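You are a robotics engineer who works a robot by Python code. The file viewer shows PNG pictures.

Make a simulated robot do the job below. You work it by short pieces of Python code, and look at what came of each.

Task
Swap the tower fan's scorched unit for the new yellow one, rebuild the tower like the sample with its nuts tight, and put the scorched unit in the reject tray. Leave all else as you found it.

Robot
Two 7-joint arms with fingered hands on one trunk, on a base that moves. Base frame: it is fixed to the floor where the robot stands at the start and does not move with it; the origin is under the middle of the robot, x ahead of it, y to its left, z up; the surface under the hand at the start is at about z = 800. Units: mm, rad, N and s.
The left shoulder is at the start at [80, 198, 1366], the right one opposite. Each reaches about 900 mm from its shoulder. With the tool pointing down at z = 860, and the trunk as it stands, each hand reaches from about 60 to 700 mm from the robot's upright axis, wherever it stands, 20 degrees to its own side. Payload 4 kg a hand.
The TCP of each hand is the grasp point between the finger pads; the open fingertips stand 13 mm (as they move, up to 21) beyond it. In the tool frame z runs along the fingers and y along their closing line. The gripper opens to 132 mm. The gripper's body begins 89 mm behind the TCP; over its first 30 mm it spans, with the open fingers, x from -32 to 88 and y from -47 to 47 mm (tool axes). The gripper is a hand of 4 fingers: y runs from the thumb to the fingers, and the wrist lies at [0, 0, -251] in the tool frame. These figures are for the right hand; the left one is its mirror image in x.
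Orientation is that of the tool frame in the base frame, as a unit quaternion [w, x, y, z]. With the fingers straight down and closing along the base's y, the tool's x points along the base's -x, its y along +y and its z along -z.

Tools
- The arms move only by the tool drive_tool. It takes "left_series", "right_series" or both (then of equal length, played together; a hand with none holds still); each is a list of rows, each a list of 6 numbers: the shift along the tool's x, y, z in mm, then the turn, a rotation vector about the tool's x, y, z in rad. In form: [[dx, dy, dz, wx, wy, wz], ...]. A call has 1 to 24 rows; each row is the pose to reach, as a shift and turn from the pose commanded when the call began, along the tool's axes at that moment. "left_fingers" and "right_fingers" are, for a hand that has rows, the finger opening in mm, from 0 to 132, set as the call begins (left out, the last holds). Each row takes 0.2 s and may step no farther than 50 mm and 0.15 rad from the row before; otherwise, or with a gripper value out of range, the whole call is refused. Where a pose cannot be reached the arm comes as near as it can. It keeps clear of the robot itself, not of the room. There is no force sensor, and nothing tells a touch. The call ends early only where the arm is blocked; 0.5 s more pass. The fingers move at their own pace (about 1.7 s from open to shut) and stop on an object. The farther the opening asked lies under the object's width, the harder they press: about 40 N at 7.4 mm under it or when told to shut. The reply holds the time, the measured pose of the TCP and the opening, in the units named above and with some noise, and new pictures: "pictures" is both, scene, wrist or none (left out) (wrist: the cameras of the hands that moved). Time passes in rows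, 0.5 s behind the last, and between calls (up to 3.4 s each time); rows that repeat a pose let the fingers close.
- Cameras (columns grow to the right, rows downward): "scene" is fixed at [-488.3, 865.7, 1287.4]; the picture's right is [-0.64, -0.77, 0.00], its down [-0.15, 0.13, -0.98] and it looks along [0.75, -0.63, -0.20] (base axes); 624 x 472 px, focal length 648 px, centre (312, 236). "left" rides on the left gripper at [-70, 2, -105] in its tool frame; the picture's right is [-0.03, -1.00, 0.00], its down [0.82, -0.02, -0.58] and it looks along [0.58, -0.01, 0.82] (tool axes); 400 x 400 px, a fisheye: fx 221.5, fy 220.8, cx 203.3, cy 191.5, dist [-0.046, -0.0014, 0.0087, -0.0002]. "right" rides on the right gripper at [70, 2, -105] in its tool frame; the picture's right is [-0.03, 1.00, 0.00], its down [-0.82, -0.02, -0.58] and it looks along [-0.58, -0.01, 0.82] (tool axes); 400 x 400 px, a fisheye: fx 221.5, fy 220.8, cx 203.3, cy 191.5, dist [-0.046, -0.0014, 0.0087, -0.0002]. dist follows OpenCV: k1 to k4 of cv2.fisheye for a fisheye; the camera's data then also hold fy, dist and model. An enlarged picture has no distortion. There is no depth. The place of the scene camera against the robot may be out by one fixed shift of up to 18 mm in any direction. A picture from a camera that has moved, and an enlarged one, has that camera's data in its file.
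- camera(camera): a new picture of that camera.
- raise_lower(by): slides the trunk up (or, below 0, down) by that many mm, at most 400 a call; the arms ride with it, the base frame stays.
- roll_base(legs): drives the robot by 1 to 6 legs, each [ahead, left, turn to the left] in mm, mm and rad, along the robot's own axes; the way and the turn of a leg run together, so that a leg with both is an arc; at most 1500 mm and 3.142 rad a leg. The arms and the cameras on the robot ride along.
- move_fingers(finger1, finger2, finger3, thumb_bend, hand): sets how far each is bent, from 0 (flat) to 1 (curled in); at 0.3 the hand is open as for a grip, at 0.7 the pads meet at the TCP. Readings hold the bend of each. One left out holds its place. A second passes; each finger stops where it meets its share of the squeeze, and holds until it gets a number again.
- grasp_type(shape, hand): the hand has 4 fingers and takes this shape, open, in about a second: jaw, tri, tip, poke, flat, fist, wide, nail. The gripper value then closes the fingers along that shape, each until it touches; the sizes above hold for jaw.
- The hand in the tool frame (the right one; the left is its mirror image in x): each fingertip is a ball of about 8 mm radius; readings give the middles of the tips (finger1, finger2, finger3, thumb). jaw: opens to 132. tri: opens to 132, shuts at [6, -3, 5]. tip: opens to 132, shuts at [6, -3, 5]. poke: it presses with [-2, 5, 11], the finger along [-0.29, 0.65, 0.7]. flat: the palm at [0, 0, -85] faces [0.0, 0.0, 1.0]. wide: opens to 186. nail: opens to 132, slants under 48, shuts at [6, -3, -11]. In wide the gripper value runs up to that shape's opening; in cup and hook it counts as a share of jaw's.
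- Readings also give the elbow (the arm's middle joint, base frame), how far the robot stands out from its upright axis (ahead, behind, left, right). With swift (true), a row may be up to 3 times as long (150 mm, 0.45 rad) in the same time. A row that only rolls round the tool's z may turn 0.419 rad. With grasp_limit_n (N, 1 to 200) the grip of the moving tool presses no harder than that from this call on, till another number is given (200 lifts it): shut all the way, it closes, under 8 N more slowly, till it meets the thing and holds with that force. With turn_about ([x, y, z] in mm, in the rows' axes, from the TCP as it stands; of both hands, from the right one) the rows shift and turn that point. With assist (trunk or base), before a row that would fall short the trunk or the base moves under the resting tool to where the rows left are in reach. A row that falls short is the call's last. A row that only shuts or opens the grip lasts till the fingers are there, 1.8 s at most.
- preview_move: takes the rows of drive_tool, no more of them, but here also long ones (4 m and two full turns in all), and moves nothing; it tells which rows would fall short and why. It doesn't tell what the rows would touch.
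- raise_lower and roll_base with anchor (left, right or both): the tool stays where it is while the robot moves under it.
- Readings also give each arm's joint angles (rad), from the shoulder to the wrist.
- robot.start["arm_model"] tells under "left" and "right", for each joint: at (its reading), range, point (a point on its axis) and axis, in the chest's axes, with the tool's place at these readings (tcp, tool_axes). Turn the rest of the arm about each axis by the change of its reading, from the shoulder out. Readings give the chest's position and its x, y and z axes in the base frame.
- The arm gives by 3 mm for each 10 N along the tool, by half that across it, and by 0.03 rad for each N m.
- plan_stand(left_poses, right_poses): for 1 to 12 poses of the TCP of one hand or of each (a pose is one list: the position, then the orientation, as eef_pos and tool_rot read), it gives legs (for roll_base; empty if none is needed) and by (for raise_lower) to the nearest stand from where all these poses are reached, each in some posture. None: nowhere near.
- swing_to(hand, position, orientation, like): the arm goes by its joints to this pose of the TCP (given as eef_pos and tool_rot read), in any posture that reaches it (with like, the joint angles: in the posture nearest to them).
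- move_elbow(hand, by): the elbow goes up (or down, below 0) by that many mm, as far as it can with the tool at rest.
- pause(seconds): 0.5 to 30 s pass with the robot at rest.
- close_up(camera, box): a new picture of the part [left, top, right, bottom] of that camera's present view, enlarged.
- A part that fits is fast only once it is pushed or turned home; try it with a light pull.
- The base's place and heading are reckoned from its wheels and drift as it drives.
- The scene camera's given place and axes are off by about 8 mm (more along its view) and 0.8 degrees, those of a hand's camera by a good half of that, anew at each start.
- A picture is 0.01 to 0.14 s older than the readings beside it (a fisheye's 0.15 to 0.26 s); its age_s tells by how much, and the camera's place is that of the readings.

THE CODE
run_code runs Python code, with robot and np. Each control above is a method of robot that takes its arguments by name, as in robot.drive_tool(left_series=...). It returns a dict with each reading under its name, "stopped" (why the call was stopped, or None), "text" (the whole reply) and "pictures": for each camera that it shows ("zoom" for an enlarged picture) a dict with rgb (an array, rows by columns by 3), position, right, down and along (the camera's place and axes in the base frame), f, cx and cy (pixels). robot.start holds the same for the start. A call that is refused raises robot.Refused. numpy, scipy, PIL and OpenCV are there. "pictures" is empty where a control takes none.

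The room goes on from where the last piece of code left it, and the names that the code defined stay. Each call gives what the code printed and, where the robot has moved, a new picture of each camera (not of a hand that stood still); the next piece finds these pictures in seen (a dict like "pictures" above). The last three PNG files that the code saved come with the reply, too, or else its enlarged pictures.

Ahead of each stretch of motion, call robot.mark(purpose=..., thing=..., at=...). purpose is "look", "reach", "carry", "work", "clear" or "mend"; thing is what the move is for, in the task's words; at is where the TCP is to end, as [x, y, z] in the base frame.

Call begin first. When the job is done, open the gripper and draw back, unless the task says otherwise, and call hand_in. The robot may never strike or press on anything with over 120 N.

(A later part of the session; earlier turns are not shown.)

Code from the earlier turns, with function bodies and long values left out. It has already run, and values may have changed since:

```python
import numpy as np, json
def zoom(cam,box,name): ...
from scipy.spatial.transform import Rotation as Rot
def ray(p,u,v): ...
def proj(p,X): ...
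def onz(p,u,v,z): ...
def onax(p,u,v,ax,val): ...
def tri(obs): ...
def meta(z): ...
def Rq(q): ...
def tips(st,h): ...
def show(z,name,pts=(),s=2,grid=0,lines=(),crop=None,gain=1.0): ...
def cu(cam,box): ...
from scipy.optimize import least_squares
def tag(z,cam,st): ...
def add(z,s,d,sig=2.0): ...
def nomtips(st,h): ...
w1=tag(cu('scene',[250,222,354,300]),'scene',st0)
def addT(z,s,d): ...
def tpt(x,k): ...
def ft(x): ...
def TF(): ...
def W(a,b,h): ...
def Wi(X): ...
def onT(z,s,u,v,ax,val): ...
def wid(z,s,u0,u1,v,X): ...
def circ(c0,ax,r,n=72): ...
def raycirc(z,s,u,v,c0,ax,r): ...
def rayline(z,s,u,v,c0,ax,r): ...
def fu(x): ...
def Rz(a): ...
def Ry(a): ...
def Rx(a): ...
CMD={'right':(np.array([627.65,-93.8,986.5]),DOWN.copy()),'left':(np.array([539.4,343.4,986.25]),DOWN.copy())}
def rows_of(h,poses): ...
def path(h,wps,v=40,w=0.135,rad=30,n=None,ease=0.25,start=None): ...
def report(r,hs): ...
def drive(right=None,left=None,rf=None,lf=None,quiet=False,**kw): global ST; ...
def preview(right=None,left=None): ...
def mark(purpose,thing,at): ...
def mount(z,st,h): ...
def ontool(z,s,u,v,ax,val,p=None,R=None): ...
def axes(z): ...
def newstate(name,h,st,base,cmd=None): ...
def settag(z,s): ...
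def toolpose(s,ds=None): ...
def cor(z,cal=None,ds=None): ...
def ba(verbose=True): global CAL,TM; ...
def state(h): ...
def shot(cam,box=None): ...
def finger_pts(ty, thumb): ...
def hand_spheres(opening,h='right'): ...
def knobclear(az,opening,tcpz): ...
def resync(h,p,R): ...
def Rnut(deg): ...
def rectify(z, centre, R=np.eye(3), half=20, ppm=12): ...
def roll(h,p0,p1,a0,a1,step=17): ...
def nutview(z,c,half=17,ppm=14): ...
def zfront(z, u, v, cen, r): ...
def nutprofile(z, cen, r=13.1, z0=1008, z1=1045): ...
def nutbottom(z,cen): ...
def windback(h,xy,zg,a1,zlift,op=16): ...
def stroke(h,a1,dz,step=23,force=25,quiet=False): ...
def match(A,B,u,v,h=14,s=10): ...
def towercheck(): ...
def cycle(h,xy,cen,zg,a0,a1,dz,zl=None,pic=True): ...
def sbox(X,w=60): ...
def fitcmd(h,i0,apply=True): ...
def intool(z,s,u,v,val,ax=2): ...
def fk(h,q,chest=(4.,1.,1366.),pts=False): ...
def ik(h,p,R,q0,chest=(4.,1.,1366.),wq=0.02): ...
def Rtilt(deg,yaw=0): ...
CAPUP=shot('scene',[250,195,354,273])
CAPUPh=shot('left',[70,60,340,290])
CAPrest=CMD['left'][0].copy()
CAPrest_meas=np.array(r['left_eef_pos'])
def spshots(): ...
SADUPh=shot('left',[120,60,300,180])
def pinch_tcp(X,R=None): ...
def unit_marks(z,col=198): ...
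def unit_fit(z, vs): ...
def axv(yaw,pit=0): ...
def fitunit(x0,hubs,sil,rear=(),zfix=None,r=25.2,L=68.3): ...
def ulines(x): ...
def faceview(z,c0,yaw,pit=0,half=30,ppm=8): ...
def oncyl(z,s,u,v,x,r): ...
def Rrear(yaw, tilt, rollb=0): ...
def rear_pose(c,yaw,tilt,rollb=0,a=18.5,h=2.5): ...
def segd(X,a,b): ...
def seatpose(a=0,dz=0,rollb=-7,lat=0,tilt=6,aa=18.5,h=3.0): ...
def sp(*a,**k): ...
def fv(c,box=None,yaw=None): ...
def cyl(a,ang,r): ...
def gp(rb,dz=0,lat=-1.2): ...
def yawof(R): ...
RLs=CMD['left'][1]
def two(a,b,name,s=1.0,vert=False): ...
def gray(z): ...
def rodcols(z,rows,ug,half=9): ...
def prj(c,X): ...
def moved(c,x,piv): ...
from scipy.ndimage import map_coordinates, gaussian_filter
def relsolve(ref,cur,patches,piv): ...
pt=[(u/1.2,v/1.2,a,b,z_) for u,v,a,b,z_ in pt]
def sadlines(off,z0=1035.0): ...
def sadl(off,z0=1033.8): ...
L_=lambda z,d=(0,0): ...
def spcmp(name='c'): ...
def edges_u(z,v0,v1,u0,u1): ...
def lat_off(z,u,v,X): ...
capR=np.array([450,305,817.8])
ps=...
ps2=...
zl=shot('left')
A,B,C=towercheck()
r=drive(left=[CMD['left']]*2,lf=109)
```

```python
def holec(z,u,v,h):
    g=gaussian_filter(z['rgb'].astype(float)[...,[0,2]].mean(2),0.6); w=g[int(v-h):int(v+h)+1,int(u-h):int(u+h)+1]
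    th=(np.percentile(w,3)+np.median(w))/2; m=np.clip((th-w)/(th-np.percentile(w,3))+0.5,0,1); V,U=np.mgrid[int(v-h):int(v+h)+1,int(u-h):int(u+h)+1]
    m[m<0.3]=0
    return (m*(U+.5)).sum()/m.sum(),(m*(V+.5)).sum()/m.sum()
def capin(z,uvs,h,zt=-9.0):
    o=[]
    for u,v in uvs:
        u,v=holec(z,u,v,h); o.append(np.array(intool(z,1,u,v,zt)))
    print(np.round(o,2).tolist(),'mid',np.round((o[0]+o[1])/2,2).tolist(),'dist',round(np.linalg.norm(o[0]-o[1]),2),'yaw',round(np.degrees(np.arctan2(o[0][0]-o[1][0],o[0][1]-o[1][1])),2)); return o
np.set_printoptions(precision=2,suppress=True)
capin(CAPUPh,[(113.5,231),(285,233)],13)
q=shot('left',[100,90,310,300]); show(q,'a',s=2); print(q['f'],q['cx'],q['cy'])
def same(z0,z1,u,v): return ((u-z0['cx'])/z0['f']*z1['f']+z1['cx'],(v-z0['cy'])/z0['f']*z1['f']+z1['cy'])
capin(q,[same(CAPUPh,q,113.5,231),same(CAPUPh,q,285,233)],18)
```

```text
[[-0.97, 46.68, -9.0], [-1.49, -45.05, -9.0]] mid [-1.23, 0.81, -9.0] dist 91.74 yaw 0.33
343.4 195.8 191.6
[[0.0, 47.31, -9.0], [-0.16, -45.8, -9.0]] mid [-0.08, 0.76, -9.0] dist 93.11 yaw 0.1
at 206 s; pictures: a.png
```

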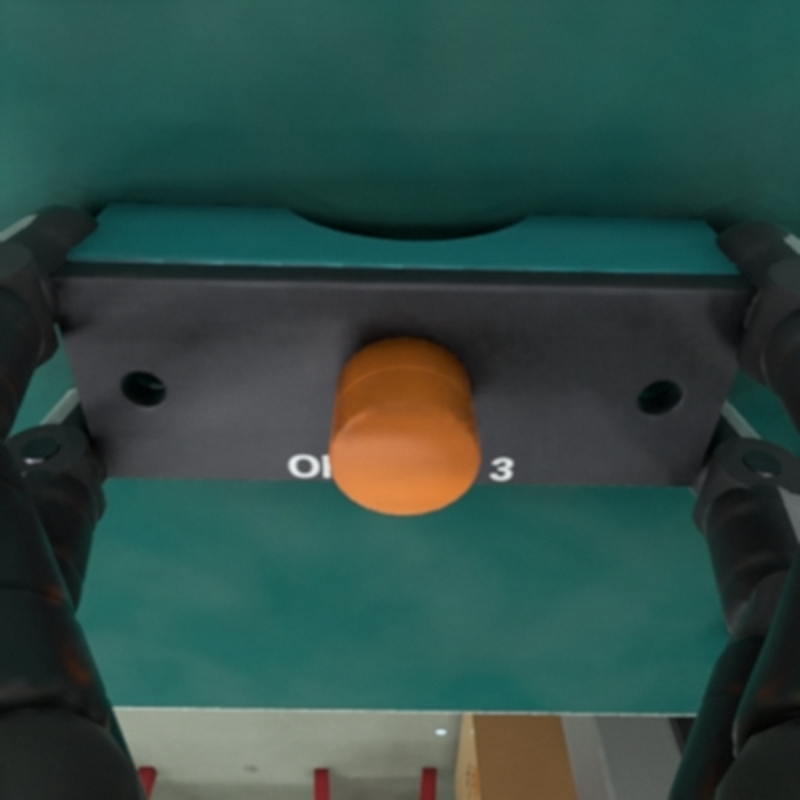

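```python
xyC=np.array([450.7,111.6])
ps2=[(np.array(p,float),RLs) for p in [(450.2,304.7,825),(450,305,845),(450,305,880),(451,304,922),(455,302,965),(460,293,1006),(465,270,1038),(470,237,1055),(470,198,1059),(464,160,1059),(456,130,1057),(451.8,115,1055),(*xyC,1053),(*xyC,1052)]]
preview(left=ps2)
mark('carry','cap',(*xyC,1000))
r=drive(left=ps2); print(r['chest position'])
zs=shot('scene',[250,195,354,273]); two(CAPUP,zs,'a',1.3)
q=shot('left',[100,90,310,300]); capin(q,[same(CAPUPh,q,113.5,231),same(CAPUPh,q,285,233)],18)
zh=shot('left',[110,50,300,240]); show(zh,'b',s=2)
```

```text
every row is in reach
left fingertips at the last pose, as now bent (base frame): [[469.0, 172.0, 1047.0], [433.0, 173.0, 1047.0], [429.0, 48.0, 1047.0], [466.0, 47.0, 1047.0]]
left cmd [ 450.7  111.6 1052. ] err [-2.9 -1.4  1.7] rot err [0.002, 0.002, -0.002] grip 114.3 j [-0.236, -0.524, 1.672, 0.846, 1.101, -2.648, 2.878]
[1.5, 0.0, 1395.4]
[[-0.29, 47.14, -9.0], [-0.14, -45.53, -9.0]] mid [-0.22, 0.8, -9.0] dist 92.67 yaw -0.1
at 209 s; pictures: scene, left, a.png, b.png
```

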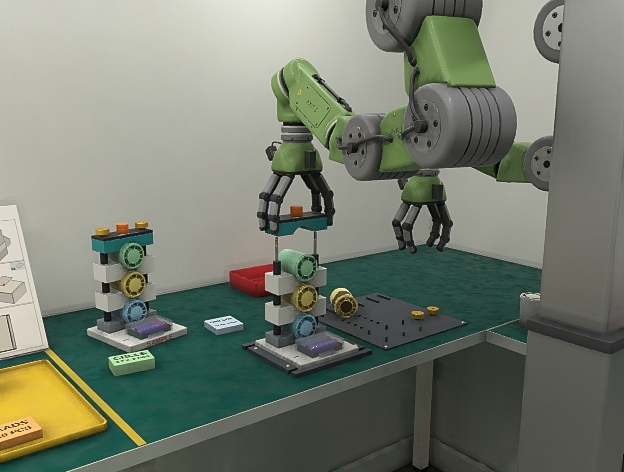

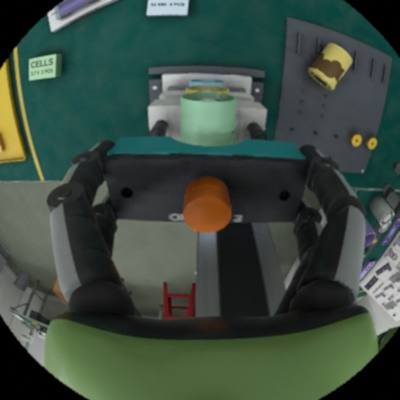

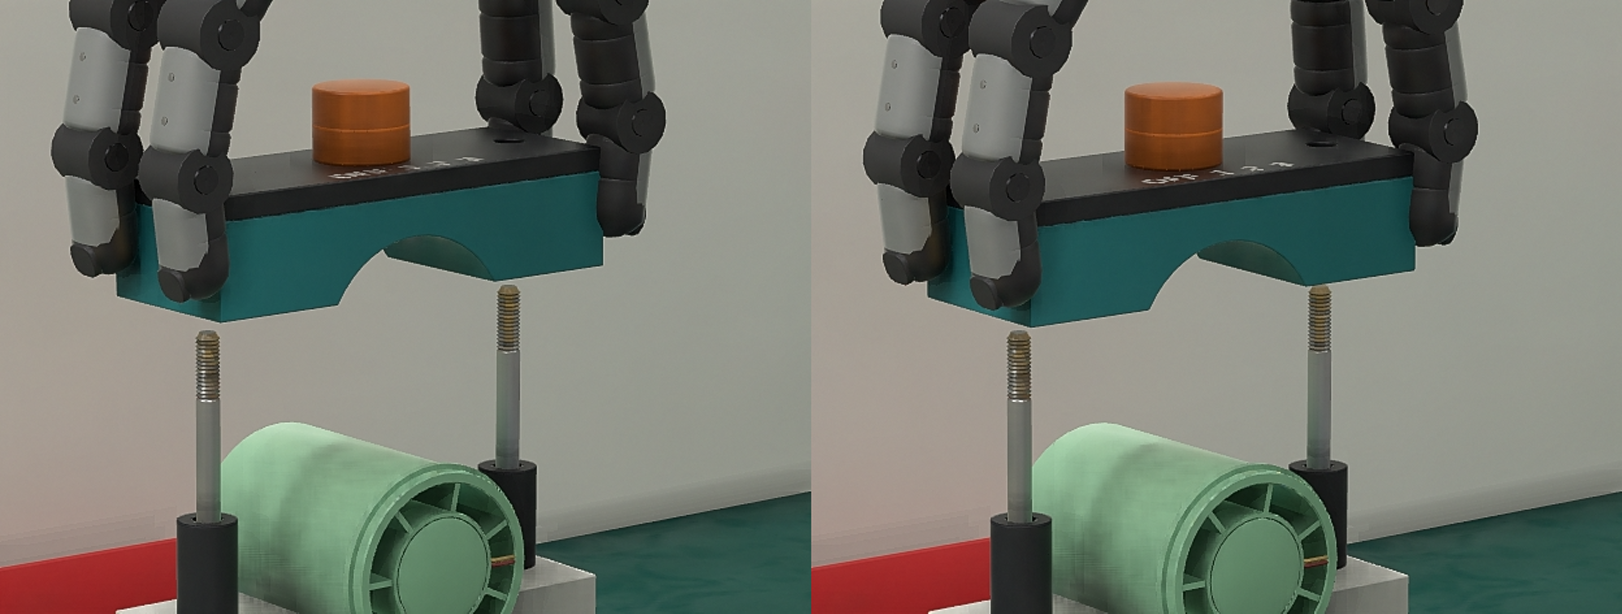

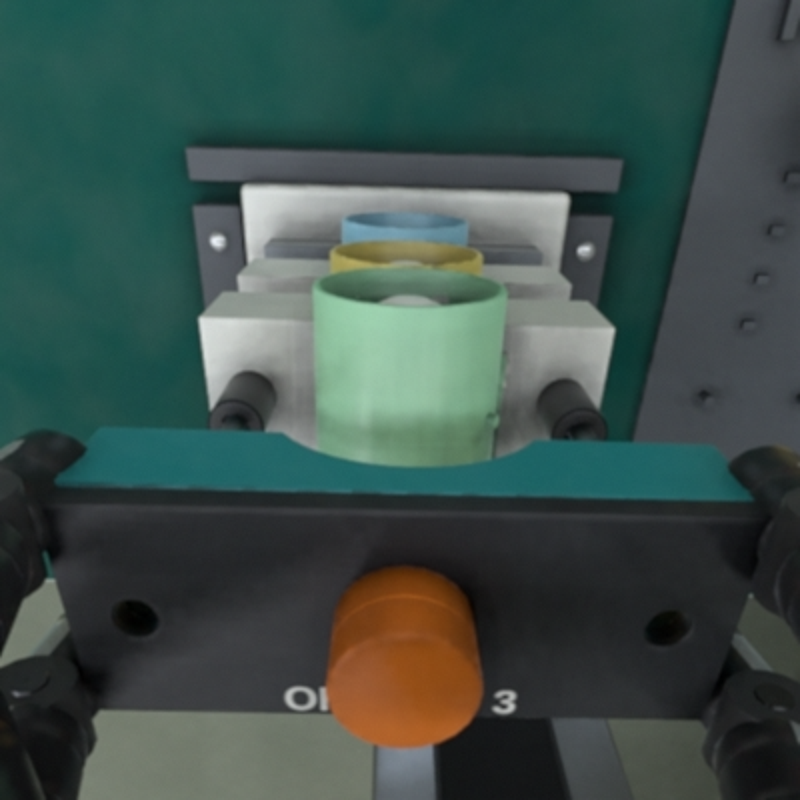

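```python
def relsolve(ref,cur,patches,piv,x0=(0.3,-0.3,0.3,0.1,0.1,0.1)):
    c0=cor(ref); ratio=cur['f']/ref['f']; g0=gaussian_filter(gray(ref),0.8); g1=gaussian_filter(gray(cur),0.8*ratio); S_=[]
    for (u,v,hu,hv,zz) in patches:
        U,V=np.meshgrid(np.arange(int(u-hu),int(u+hu)+1),np.arange(int(v-hv),int(v+hv)+1)); U=U.ravel();V=V.ravel()
        d=c0['along'][None]+((U+.5-c0['cx'])/c0['f'])[:,None]*c0['right']+((V+.5-c0['cy'])/c0['f'])[:,None]*c0['down']
        t=(zz-c0['position'][2])/d[:,2]
        X=c0['position']+t[:,None]*d; a=g0[V,U]; a=(a-a.mean())/a.std(); S_.append((X,a))
    c1=dict(c0); c1.update({k_:cur[k_] for k_ in ('f','cx','cy')})
    def f(x):
        c=moved(c1,x*[1,1,1,1e-3,1e-3,1e-3],piv); o=[]
        for X,a in S_:
            uv=prj(c,X); b=map_coordinates(g1,[uv[:,1]-.5,uv[:,0]-.5],order=1,mode='nearest'); b=(b-b.mean())/b.std(); o.append((a-b)/np.sqrt(len(a)))
        return np.concatenate(o)
    s=least_squares(f,np.array(x0),jac='3-point'); J=s.jac
    print('shift',s.x[:3].round(2),'rot mrad',s.x[3:].round(2),'cost',round(s.cost,4),'rel sd',(np.sqrt(np.diag(np.linalg.inv(J.T@J)))*0.05).round(2))
    return s.x
pc=[(276,222,6,6,810),(514,228,6,6,810),(256,162,6,6,812),(538,170,6,6,812),(293,187,5,5,812),(503,192,5,5,812),(648,180,6,6,805),(638,215,6,6,805),(629,246,6,6,805),(620,275,6,6,805),(720,183,6,6,805),(708,217,6,6,805),(697,248,6,6,805),(686,278,6,6,805),(595,323,6,6,810),(657,324,6,6,810),(720,325,6,6,810),(612,50,6,10,803),(560,300,6,10,803),(740,414,12,6,800),(14,438,6,6,800)]
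pc=[(u/2,v/2,a,b,z_) for u,v,a,b,z_ in pc]
zh=shot('left',[65,45,345,325]); print(zh['f'],zh['cx'],zh['cy'])
piv=np.array([451,109,1034.])
x=relsolve(CAPUPh,zh,pc,piv); x=relsolve(CAPUPh,zh,pc[:-2],piv)
zh3=shot('left',[120,60,300,180]); x=relsolve(SADUPh,zh3,[p for i,p in enumerate(pt[:-2]) if i not in (6,7,15,16)],piv,x0=(-2,1,-10,0.1,0.1,0.1))
kk=zs['f']/1210
for nm,uv in [('cap nl bot',(221,320)),('cap fl bot',(118,295)),('cap nr bot',(602,265)),('knob',(408,90)),('hole',(508,142))]:
    d,q_=match(CAPUP,zs,uv[0]/1.3,uv[1]/1.3,h=9,s=8); print(nm,'right %.2f up %.2f q %.2f'%(d[0]/kk,-d[1]/kk,q_))
zL2=shot('scene',[262,222,296,248]); zR2=shot('scene',[300,214,334,240])
def capl(off,z0):
    Ls=[]; c=[W(a,l,z0)+off for a,l in ((21.75,57.7),(-21.75,57.7),(-21.75,-57.7))]; Ls.append(c)
    for q in c: Ls.append([q,q+[0,0,29.4]])
    for l in (46.1,-46.1): Ls.append([W(0,l,1027),W(0,l,1010)])
    return Ls
show(cor(zL2),'a',s=1.5,lines=capl(np.zeros(3),1033.2)); show(cor(zR2),'b',s=1.5,lines=capl(np.zeros(3),1033.2))
```

```text
206.9 196.1 213.8
shift [-1.88  2.06  0.03] rot mrad [1.89 0.86 1.27] cost 1.6953 rel sd [0.06 0.12 0.13 0.42 0.22 0.22]
shift [-1.81  2.28 -0.03] rot mrad [ 1.31  0.48 -0.29] cost 1.5496 rel sd [0.06 0.11 0.16 0.38 0.23 0.24]
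shift [-2.32  2.65 -9.53] rot mrad [0.45 2.79 1.75] cost 1.4849 rel sd [0.08 0.06 0.12 0.17 0.34 0.2 ]
cap nl bot right 0.26 up -1.17 q 0.93
cap fl bot right -0.09 up -0.35 q 0.98
cap nr bot right 0.22 up -1.19 q 0.98
knob right 0.48 up -0.93 q 0.98
hole right 0.54 up -0.88 q 0.89
at 209 s; pictures: a.png, b.png
```

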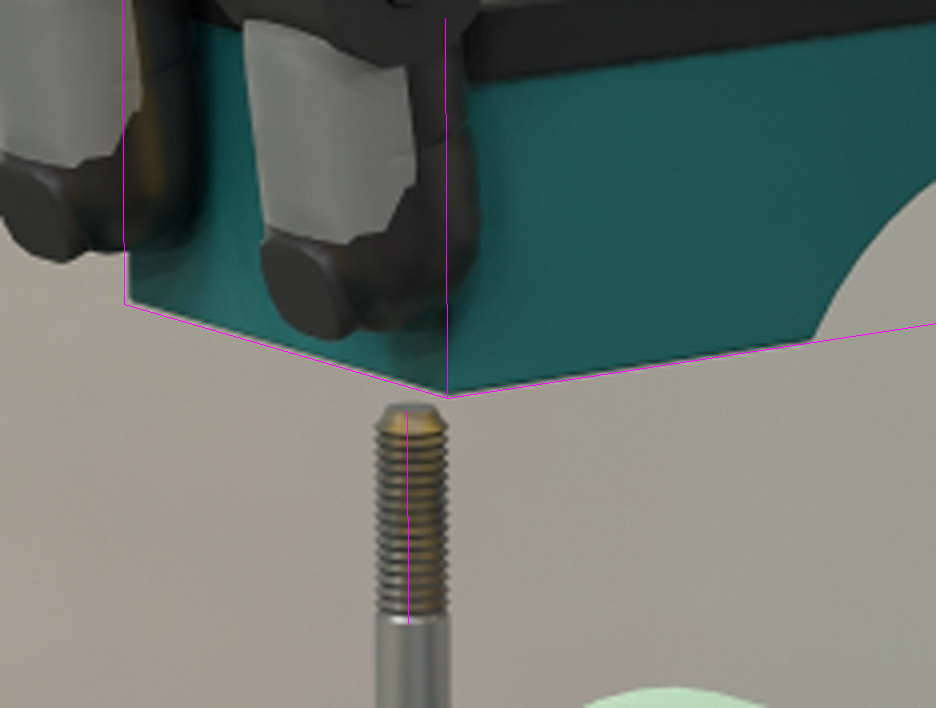

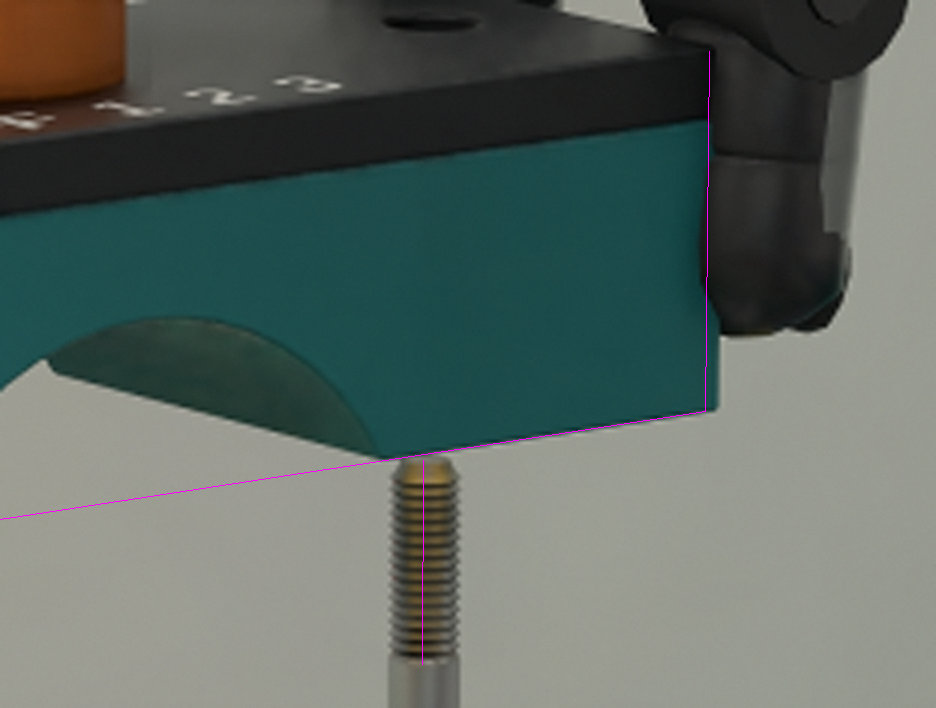

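```python
za=shot('left',[130,85,210,165]); zb=shot('left',[205,85,285,165])
ringz=lambda a,l,zz,r_:[W(a+r_*np.cos(t),l+r_*np.sin(t),zz) for t in np.linspace(0,2*np.pi,40)]
Lt=[]
for l in (46.1,-46.1): Lt+=[ringz(0,l,980.9,7.3),ringz(0,l,980.9,2.95)]
Lt.append([W(a,l,955.3) for a,l in ((21.75,57.7),(-21.75,57.7),(-21.75,-57.7),(21.75,-57.7),(21.75,57.7))])
Lt.append([W(a,l,1033.3) for a,l in ((21.75,57.7),(-21.75,57.7),(-21.75,-57.7),(21.75,-57.7),(21.75,57.7))])
show(cor(za),'a',s=2.4,lines=Lt,gain=1.6); show(cor(zb),'b',s=2.4,lines=Lt,gain=1.6)
p,R=toolpose(za['state']); print(p,za['f'])
o=capin(q,[same(CAPUPh,q,113.5,231),same(CAPUPh,q,285,233)],18,zt=-9.5)
print([Wi(p+R@t) for t in o])
```

```text
[ 448.96  110.76 1053.02] 915.7
[[-0.66, 46.93, -9.5], [-0.51, -45.28, -9.5]] mid [-0.59, 0.82, -9.5] dist 92.21 yaw -0.1
[array([  -1.56,   48.47, 1062.58]), array([  -1.84,  -43.74, 1062.46])]
at 209 s; pictures: a.png, b.png
```

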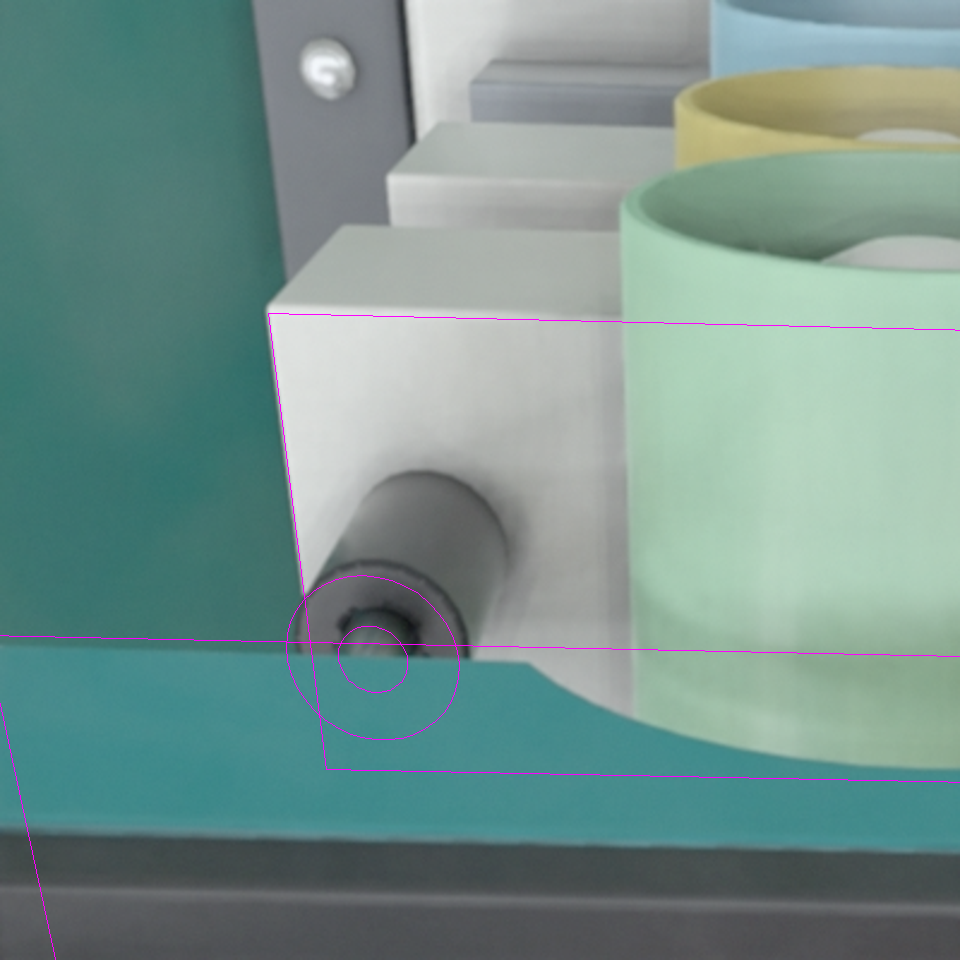

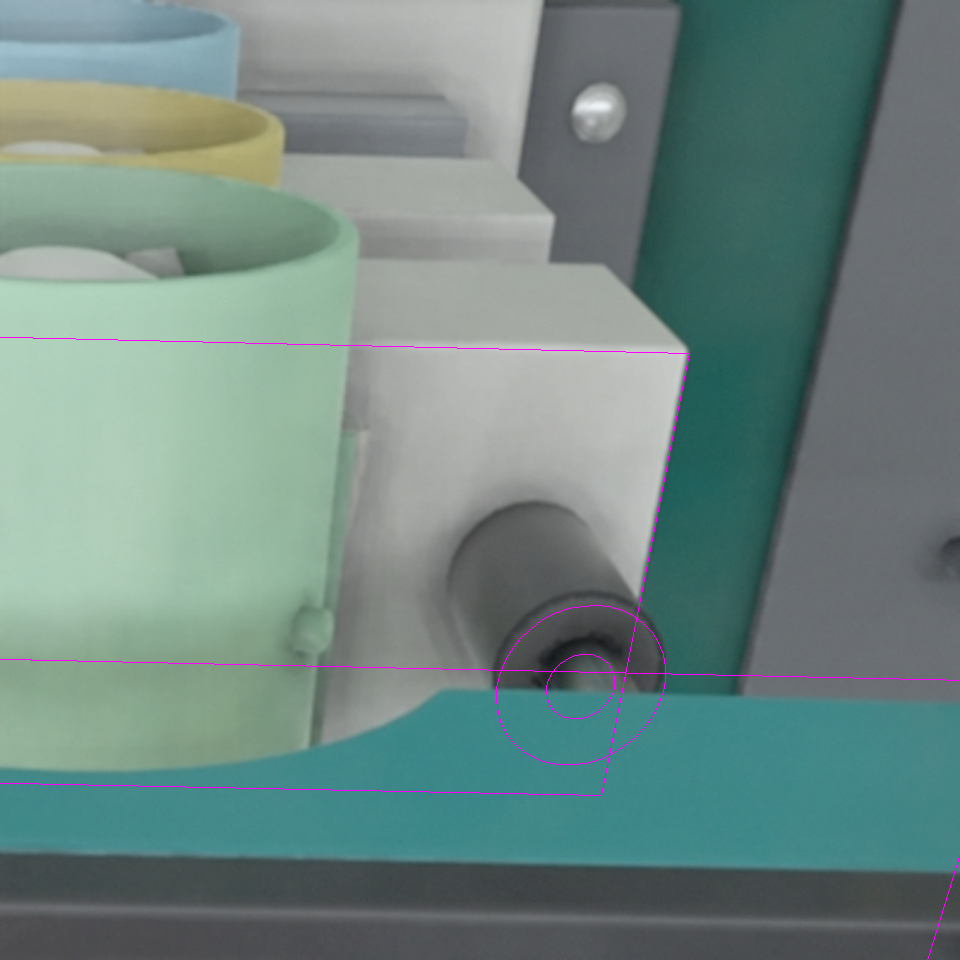

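```python
xyC=np.array([450.7+1.95,111.6-1.85])
C_=lambda z,d=(0,0):(np.r_[xyC+d,z],RLs)
mark('carry','cap',C_(1000)[0])
r=drive(left=[C_(1050.5),C_(1048.3),C_(1046),C_(1043.5),C_(1041)]); print(r['chest position'])
zs2=shot('scene',[250,195,354,273]); two(zs,zs2,'a',1.3)
for nm,uv in [('cap fl bot',(118,296)),('cap nr bot',(603,269)),('knob',(410,93)),('hole',(510,145))]:
    d,q_=match(zs,zs2,uv[0]/1.3,uv[1]/1.3,h=9,s=42); print(nm,'right %.2f up %.2f q %.2f'%(d[0]/kk,-d[1]/kk,q_))
```

```text
left cmd [ 452.65  109.75 1041.  ] err [-1.65 -0.35  1.7 ] rot err [0.002, 0.002, -0.002] grip 114.3 j [-0.234, -0.51, 1.625, 0.864, 1.073, -2.613, 2.847]
[1.6, -0.4, 1395.4]
cap fl bot right -0.75 up -9.60 q 0.97
cap nr bot right -1.20 up -9.06 q 0.99
knob right -1.19 up -9.56 q 0.98
hole right -0.67 up -9.24 q 0.86
at 210 s; pictures: scene, left, a.png
```

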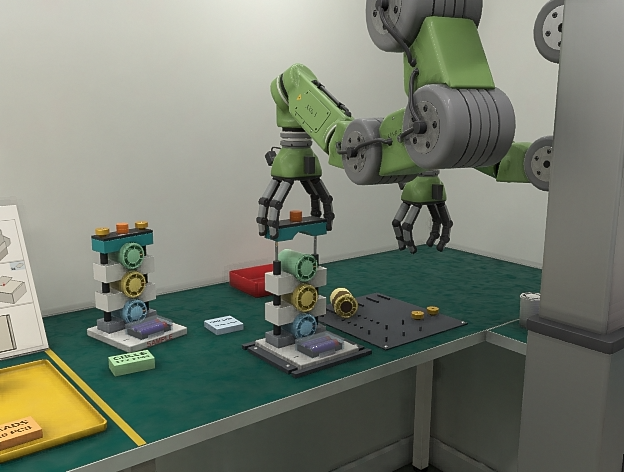

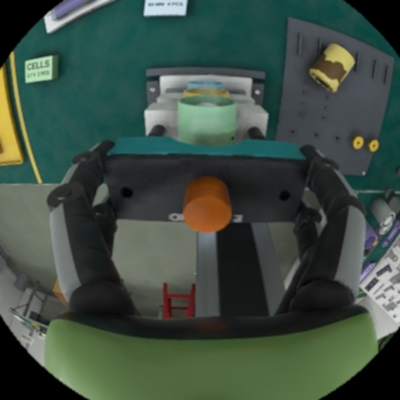

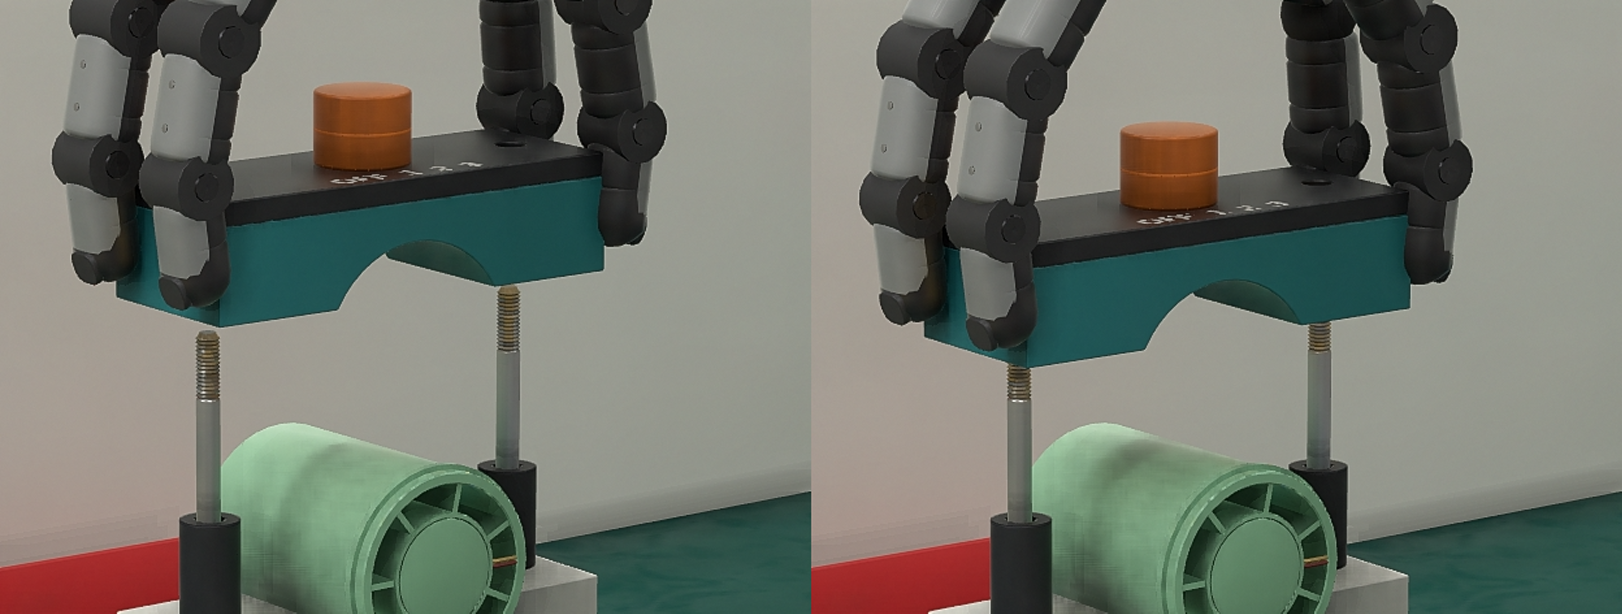

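```python
zh4=shot('left',[65,45,345,325])
x=relsolve(zh,zh4,[(*same(CAPUPh,zh,u,v),a,b,z_) for u,v,a,b,z_ in pc[:-2]],piv,x0=(2,-1.5,-10,0.1,0.1,0.1))
x=relsolve(CAPUPh,zh4,pc[:-2],piv,x0=(0,0,-10,0.1,0.1,0.1))
za=shot('left',[130,85,210,165]); zb=shot('left',[205,85,285,165])
Lt[-1]=[W(a,l,1023.2) for a,l in ((21.75,57.7),(-21.75,57.7),(-21.75,-57.7),(21.75,-57.7),(21.75,57.7))]
show(cor(za),'a',s=2,lines=Lt,gain=1.6); show(cor(zb),'b',s=2,lines=Lt,gain=1.6)
p,R=toolpose(za['state']); print(p)
q=shot('left',[100,90,310,300]); o=capin(q,[same(CAPUPh,q,113.5,231),same(CAPUPh,q,285,233)],18,zt=-9.5)
print([Wi(p+R@t) for t in o]); show(q,'c',s=2,gain=1.5)
```

```text
shift [ 1.26 -1.73 -9.23] rot mrad [ 0.01 -1.09 -1.82] cost 0.324 rel sd [0.07 0.09 0.15 0.2  0.25 0.29]
shift [-0.59  0.8  -9.68] rot mrad [ 0.09 -0.91 -2.35] cost 1.7441 rel sd [0.07 0.09 0.14 0.28 0.23 0.3 ]
[ 451.66  109.54 1042.02]
[[-0.69, 46.86, -9.5], [-0.61, -45.41, -9.5]] mid [-0.65, 0.73, -9.5] dist 92.27 yaw -0.05
[array([   1.2 ,   47.27, 1051.58]), array([   1.  ,  -45.  , 1051.46])]
at 210 s; pictures: a.png, b.png, c.png
```

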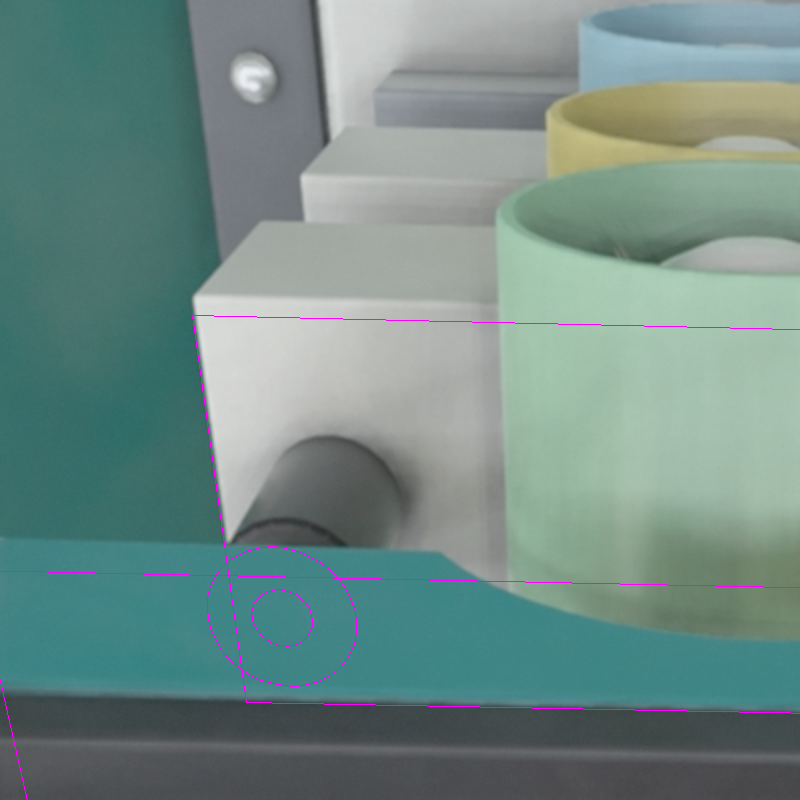

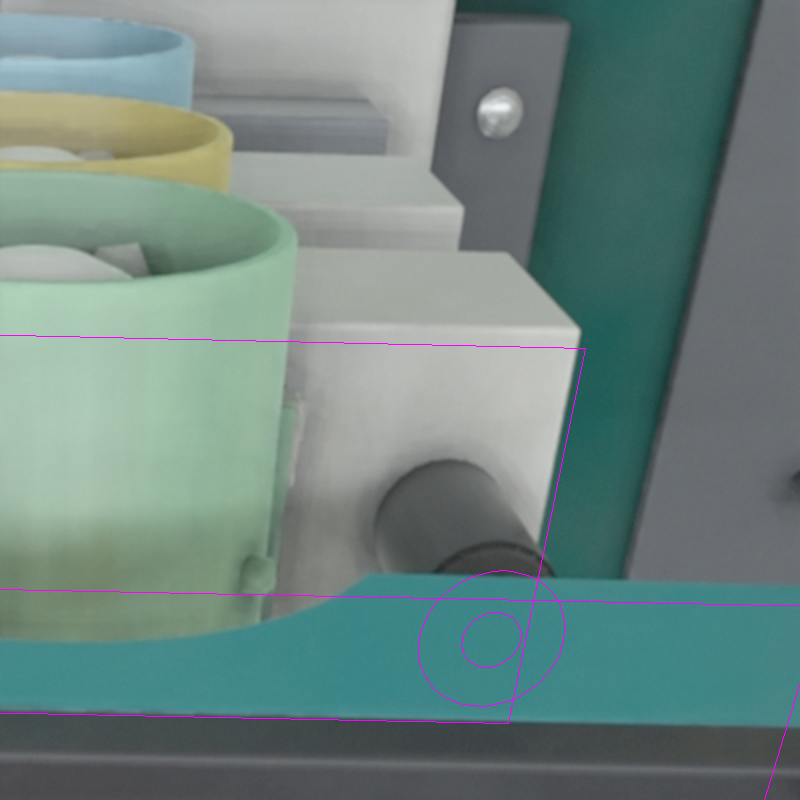

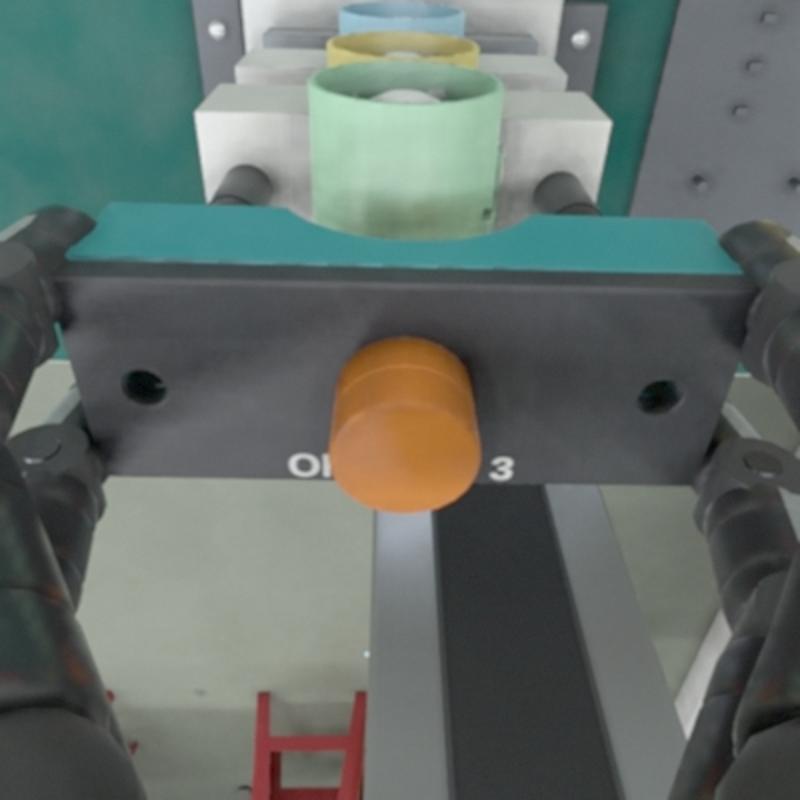

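```python
xyC=xyC+[0.2,-1.0]
r=drive(left=[C_(1038),C_(1033),C_(1029),C_(1026),C_(1022.5)]); print(r['chest position'])
zs3=shot('scene',[250,195,354,273]); two(zs2,zs3,'a',1.3)
for nm,uv in [('cap fl bot',(114,336)),('cap nr bot',(598,307)),('knob',(405,133)),('hole',(505,183))]:
    d,q_=match(zs2,zs3,uv[0]/1.3,uv[1]/1.3,h=9,s=66); print(nm,'right %.2f up %.2f q %.2f'%(d[0]/kk,-d[1]/kk,q_))
```

```text
left cmd [ 452.85  108.75 1022.5 ] err [-0.65 -1.15  6.9 ] rot err [0.008, -0.006, 0.0] grip 114.1 j [-0.243, -0.483, 1.559, 0.902, 1.054, -2.602, 2.843]
[0.1, -0.6, 1390.5]
cap fl bot right 0.31 up -11.85 q 0.99
cap nr bot right -0.22 up -12.84 q 0.97
knob right 0.37 up -12.63 q 0.99
hole right 0.27 up -12.73 q 0.96
at 211 s; pictures: scene, left, a.png
```

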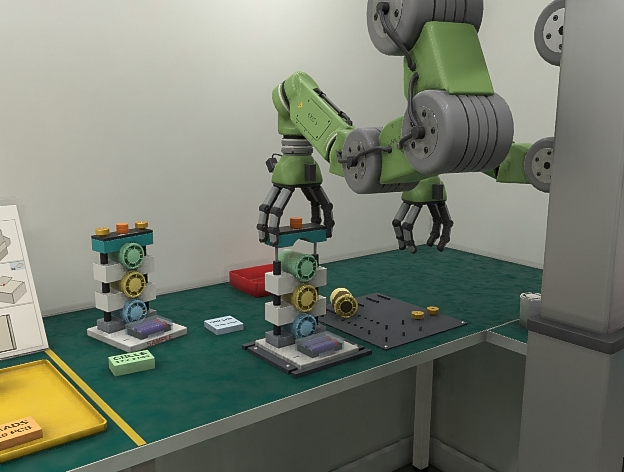

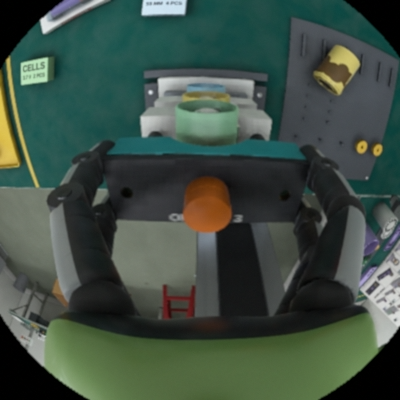

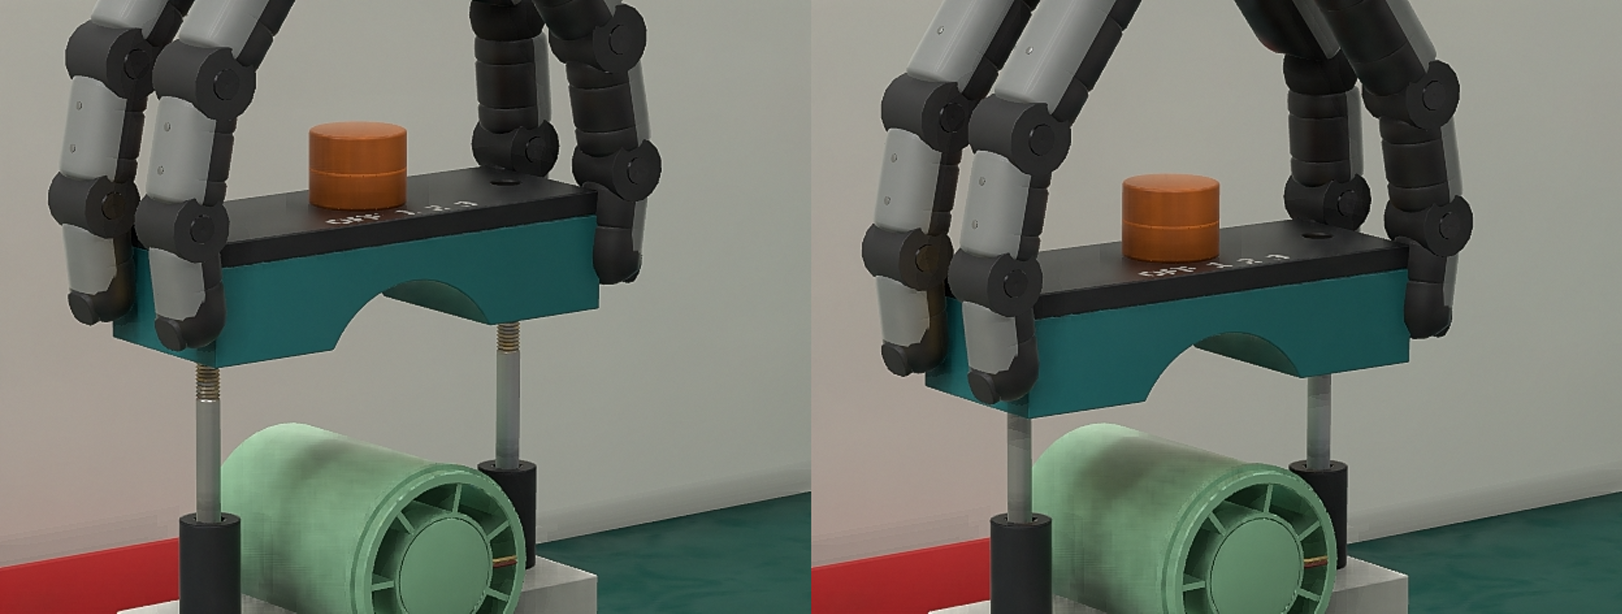

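```python
zh5=shot('left',[65,45,345,325])
ptw=[(*same(CAPUPh,zh,u,v),a,b,z_) for u,v,a,b,z_ in pc[:-2]]
x5=relsolve(zh,zh5,ptw,piv,x0=(2,-2.5,-22,5,-5,0.1))
# features near the cap as well: corners of the upper saddle
c0=cor(zh); near=[(*prj(c0,W(21.75,l,zz)),4,4,zz) for l in (57.7,-57.7) for zz in (955.3,921.9)]
x5=relsolve(zh,zh5,ptw+near,piv,x0=x5)
q=shot('left',[100,90,310,300]); o=capin(q,[same(CAPUPh,q,113.5,231),same(CAPUPh,q,285,233)],18,zt=-9.5)
p,R=toolpose(zh['state']); E=Rot.from_rotvec(x5[3:]*1e-3).as_matrix()
for t in o:
    for dz in (0,29.4):
        X=p+R@(t+[0,0,dz]); X=piv+x5[:3]+E@(X-piv); print(dz,Wi(X))
zL3=shot('scene',[262,230,296,256]); zR3=shot('scene',[300,222,334,248])
show(cor(zL3),'a',s=1.5,lines=capl(np.zeros(3),1010.7),gain=1.6); show(cor(zR3),'b',s=1.5,lines=capl(np.zeros(3),1010.7),gain=1.6)
show(q,'c',s=2,gain=1.5)
```

```text
shift [  3.16  -2.42 -23.35] rot mrad [ 2.88 -2.   -0.2 ] cost 0.2766 rel sd [0.11 0.17 0.18 0.69 0.43 0.22]
shift [  2.98  -1.85 -23.51] rot mrad [ 0.72 -2.96 -0.08] cost 0.3306 rel sd [0.09 0.07 0.12 0.23 0.43 0.21]
[[-0.47, 46.94, -9.5], [-0.65, -45.62, -9.5]] mid [-0.56, 0.66, -9.5] dist 92.56 yaw 0.11
0 [   1.2    46.7  1039.11]
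29.4 [   1.24   46.76 1009.71]
0 [   1.25  -45.86 1038.91]
29.4 [   1.29  -45.8  1009.51]
at 211 s; pictures: a.png, b.png, c.png
```

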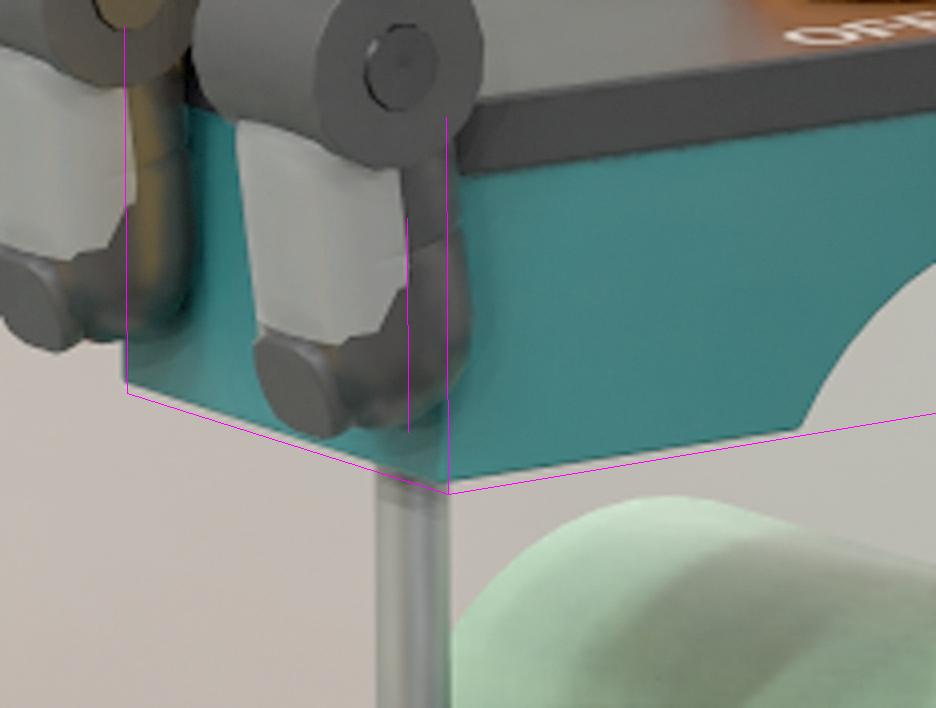

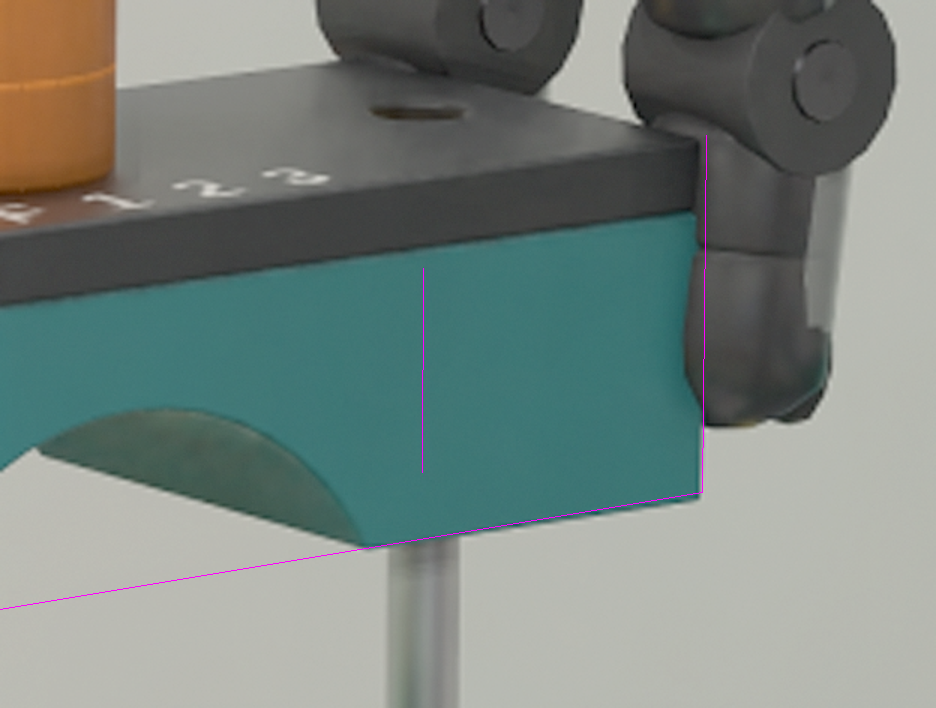

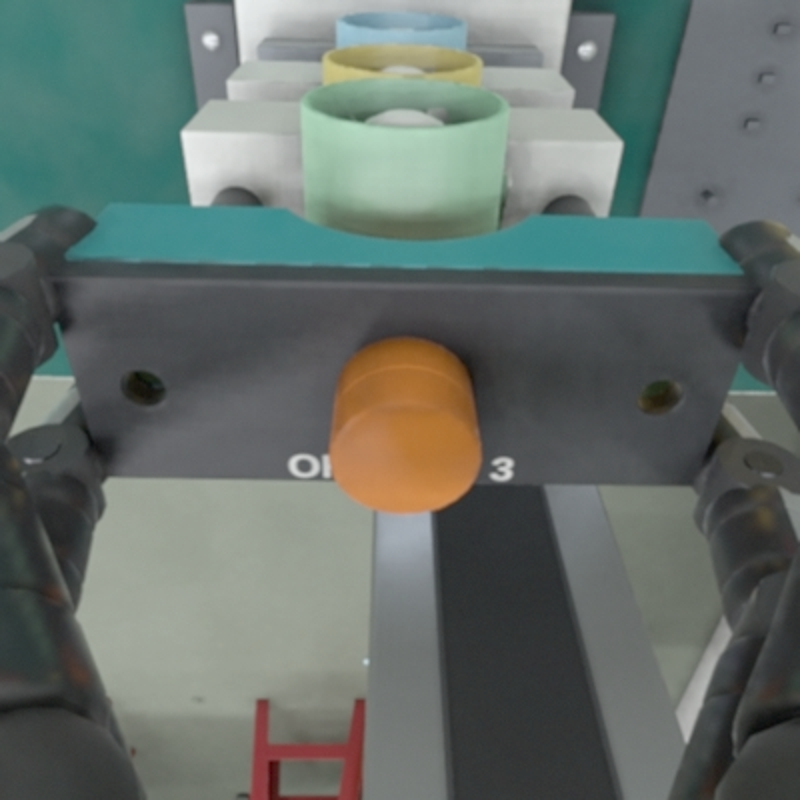

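```python
mark('mend','cap',C_(1023)[0])
xyC=xyC+[-0.95,-0.25]
r=drive(left=[C_(1026.5),C_(1029.3),C_(1028.5),C_(1026),C_(1023.5)]); print(r['chest position'])
zs4=shot('scene',[250,195,354,273]); two(zs3,zs4,'a',1.3)
for nm,uv in [('cap fl bot',(115,385)),('cap nr bot',(597,360)),('knob',(406,186)),('hole',(506,236))]:
    d,q_=match(zs3,zs4,uv[0]/1.3,uv[1]/1.3,h=9,s=26); print(nm,'right %.2f up %.2f q %.2f'%(d[0]/kk,-d[1]/kk,q_))
```

```text
left cmd [ 451.9  108.5 1023.5] err [-1.5 -1.   1.2] rot err [0.0, 0.0, 0.0] grip 114.4 j [-0.241, -0.496, 1.555, 0.909, 1.051, -2.585, 2.833]
[2.6, -0.1, 1389.7]
cap fl bot right 1.37 up -5.88 q 0.97
cap nr bot right 1.49 up -4.42 q 0.98
knob right 1.12 up -5.26 q 0.98
hole right 1.07 up -4.65 q 0.89
at 213 s; pictures: scene, left, a.png
```

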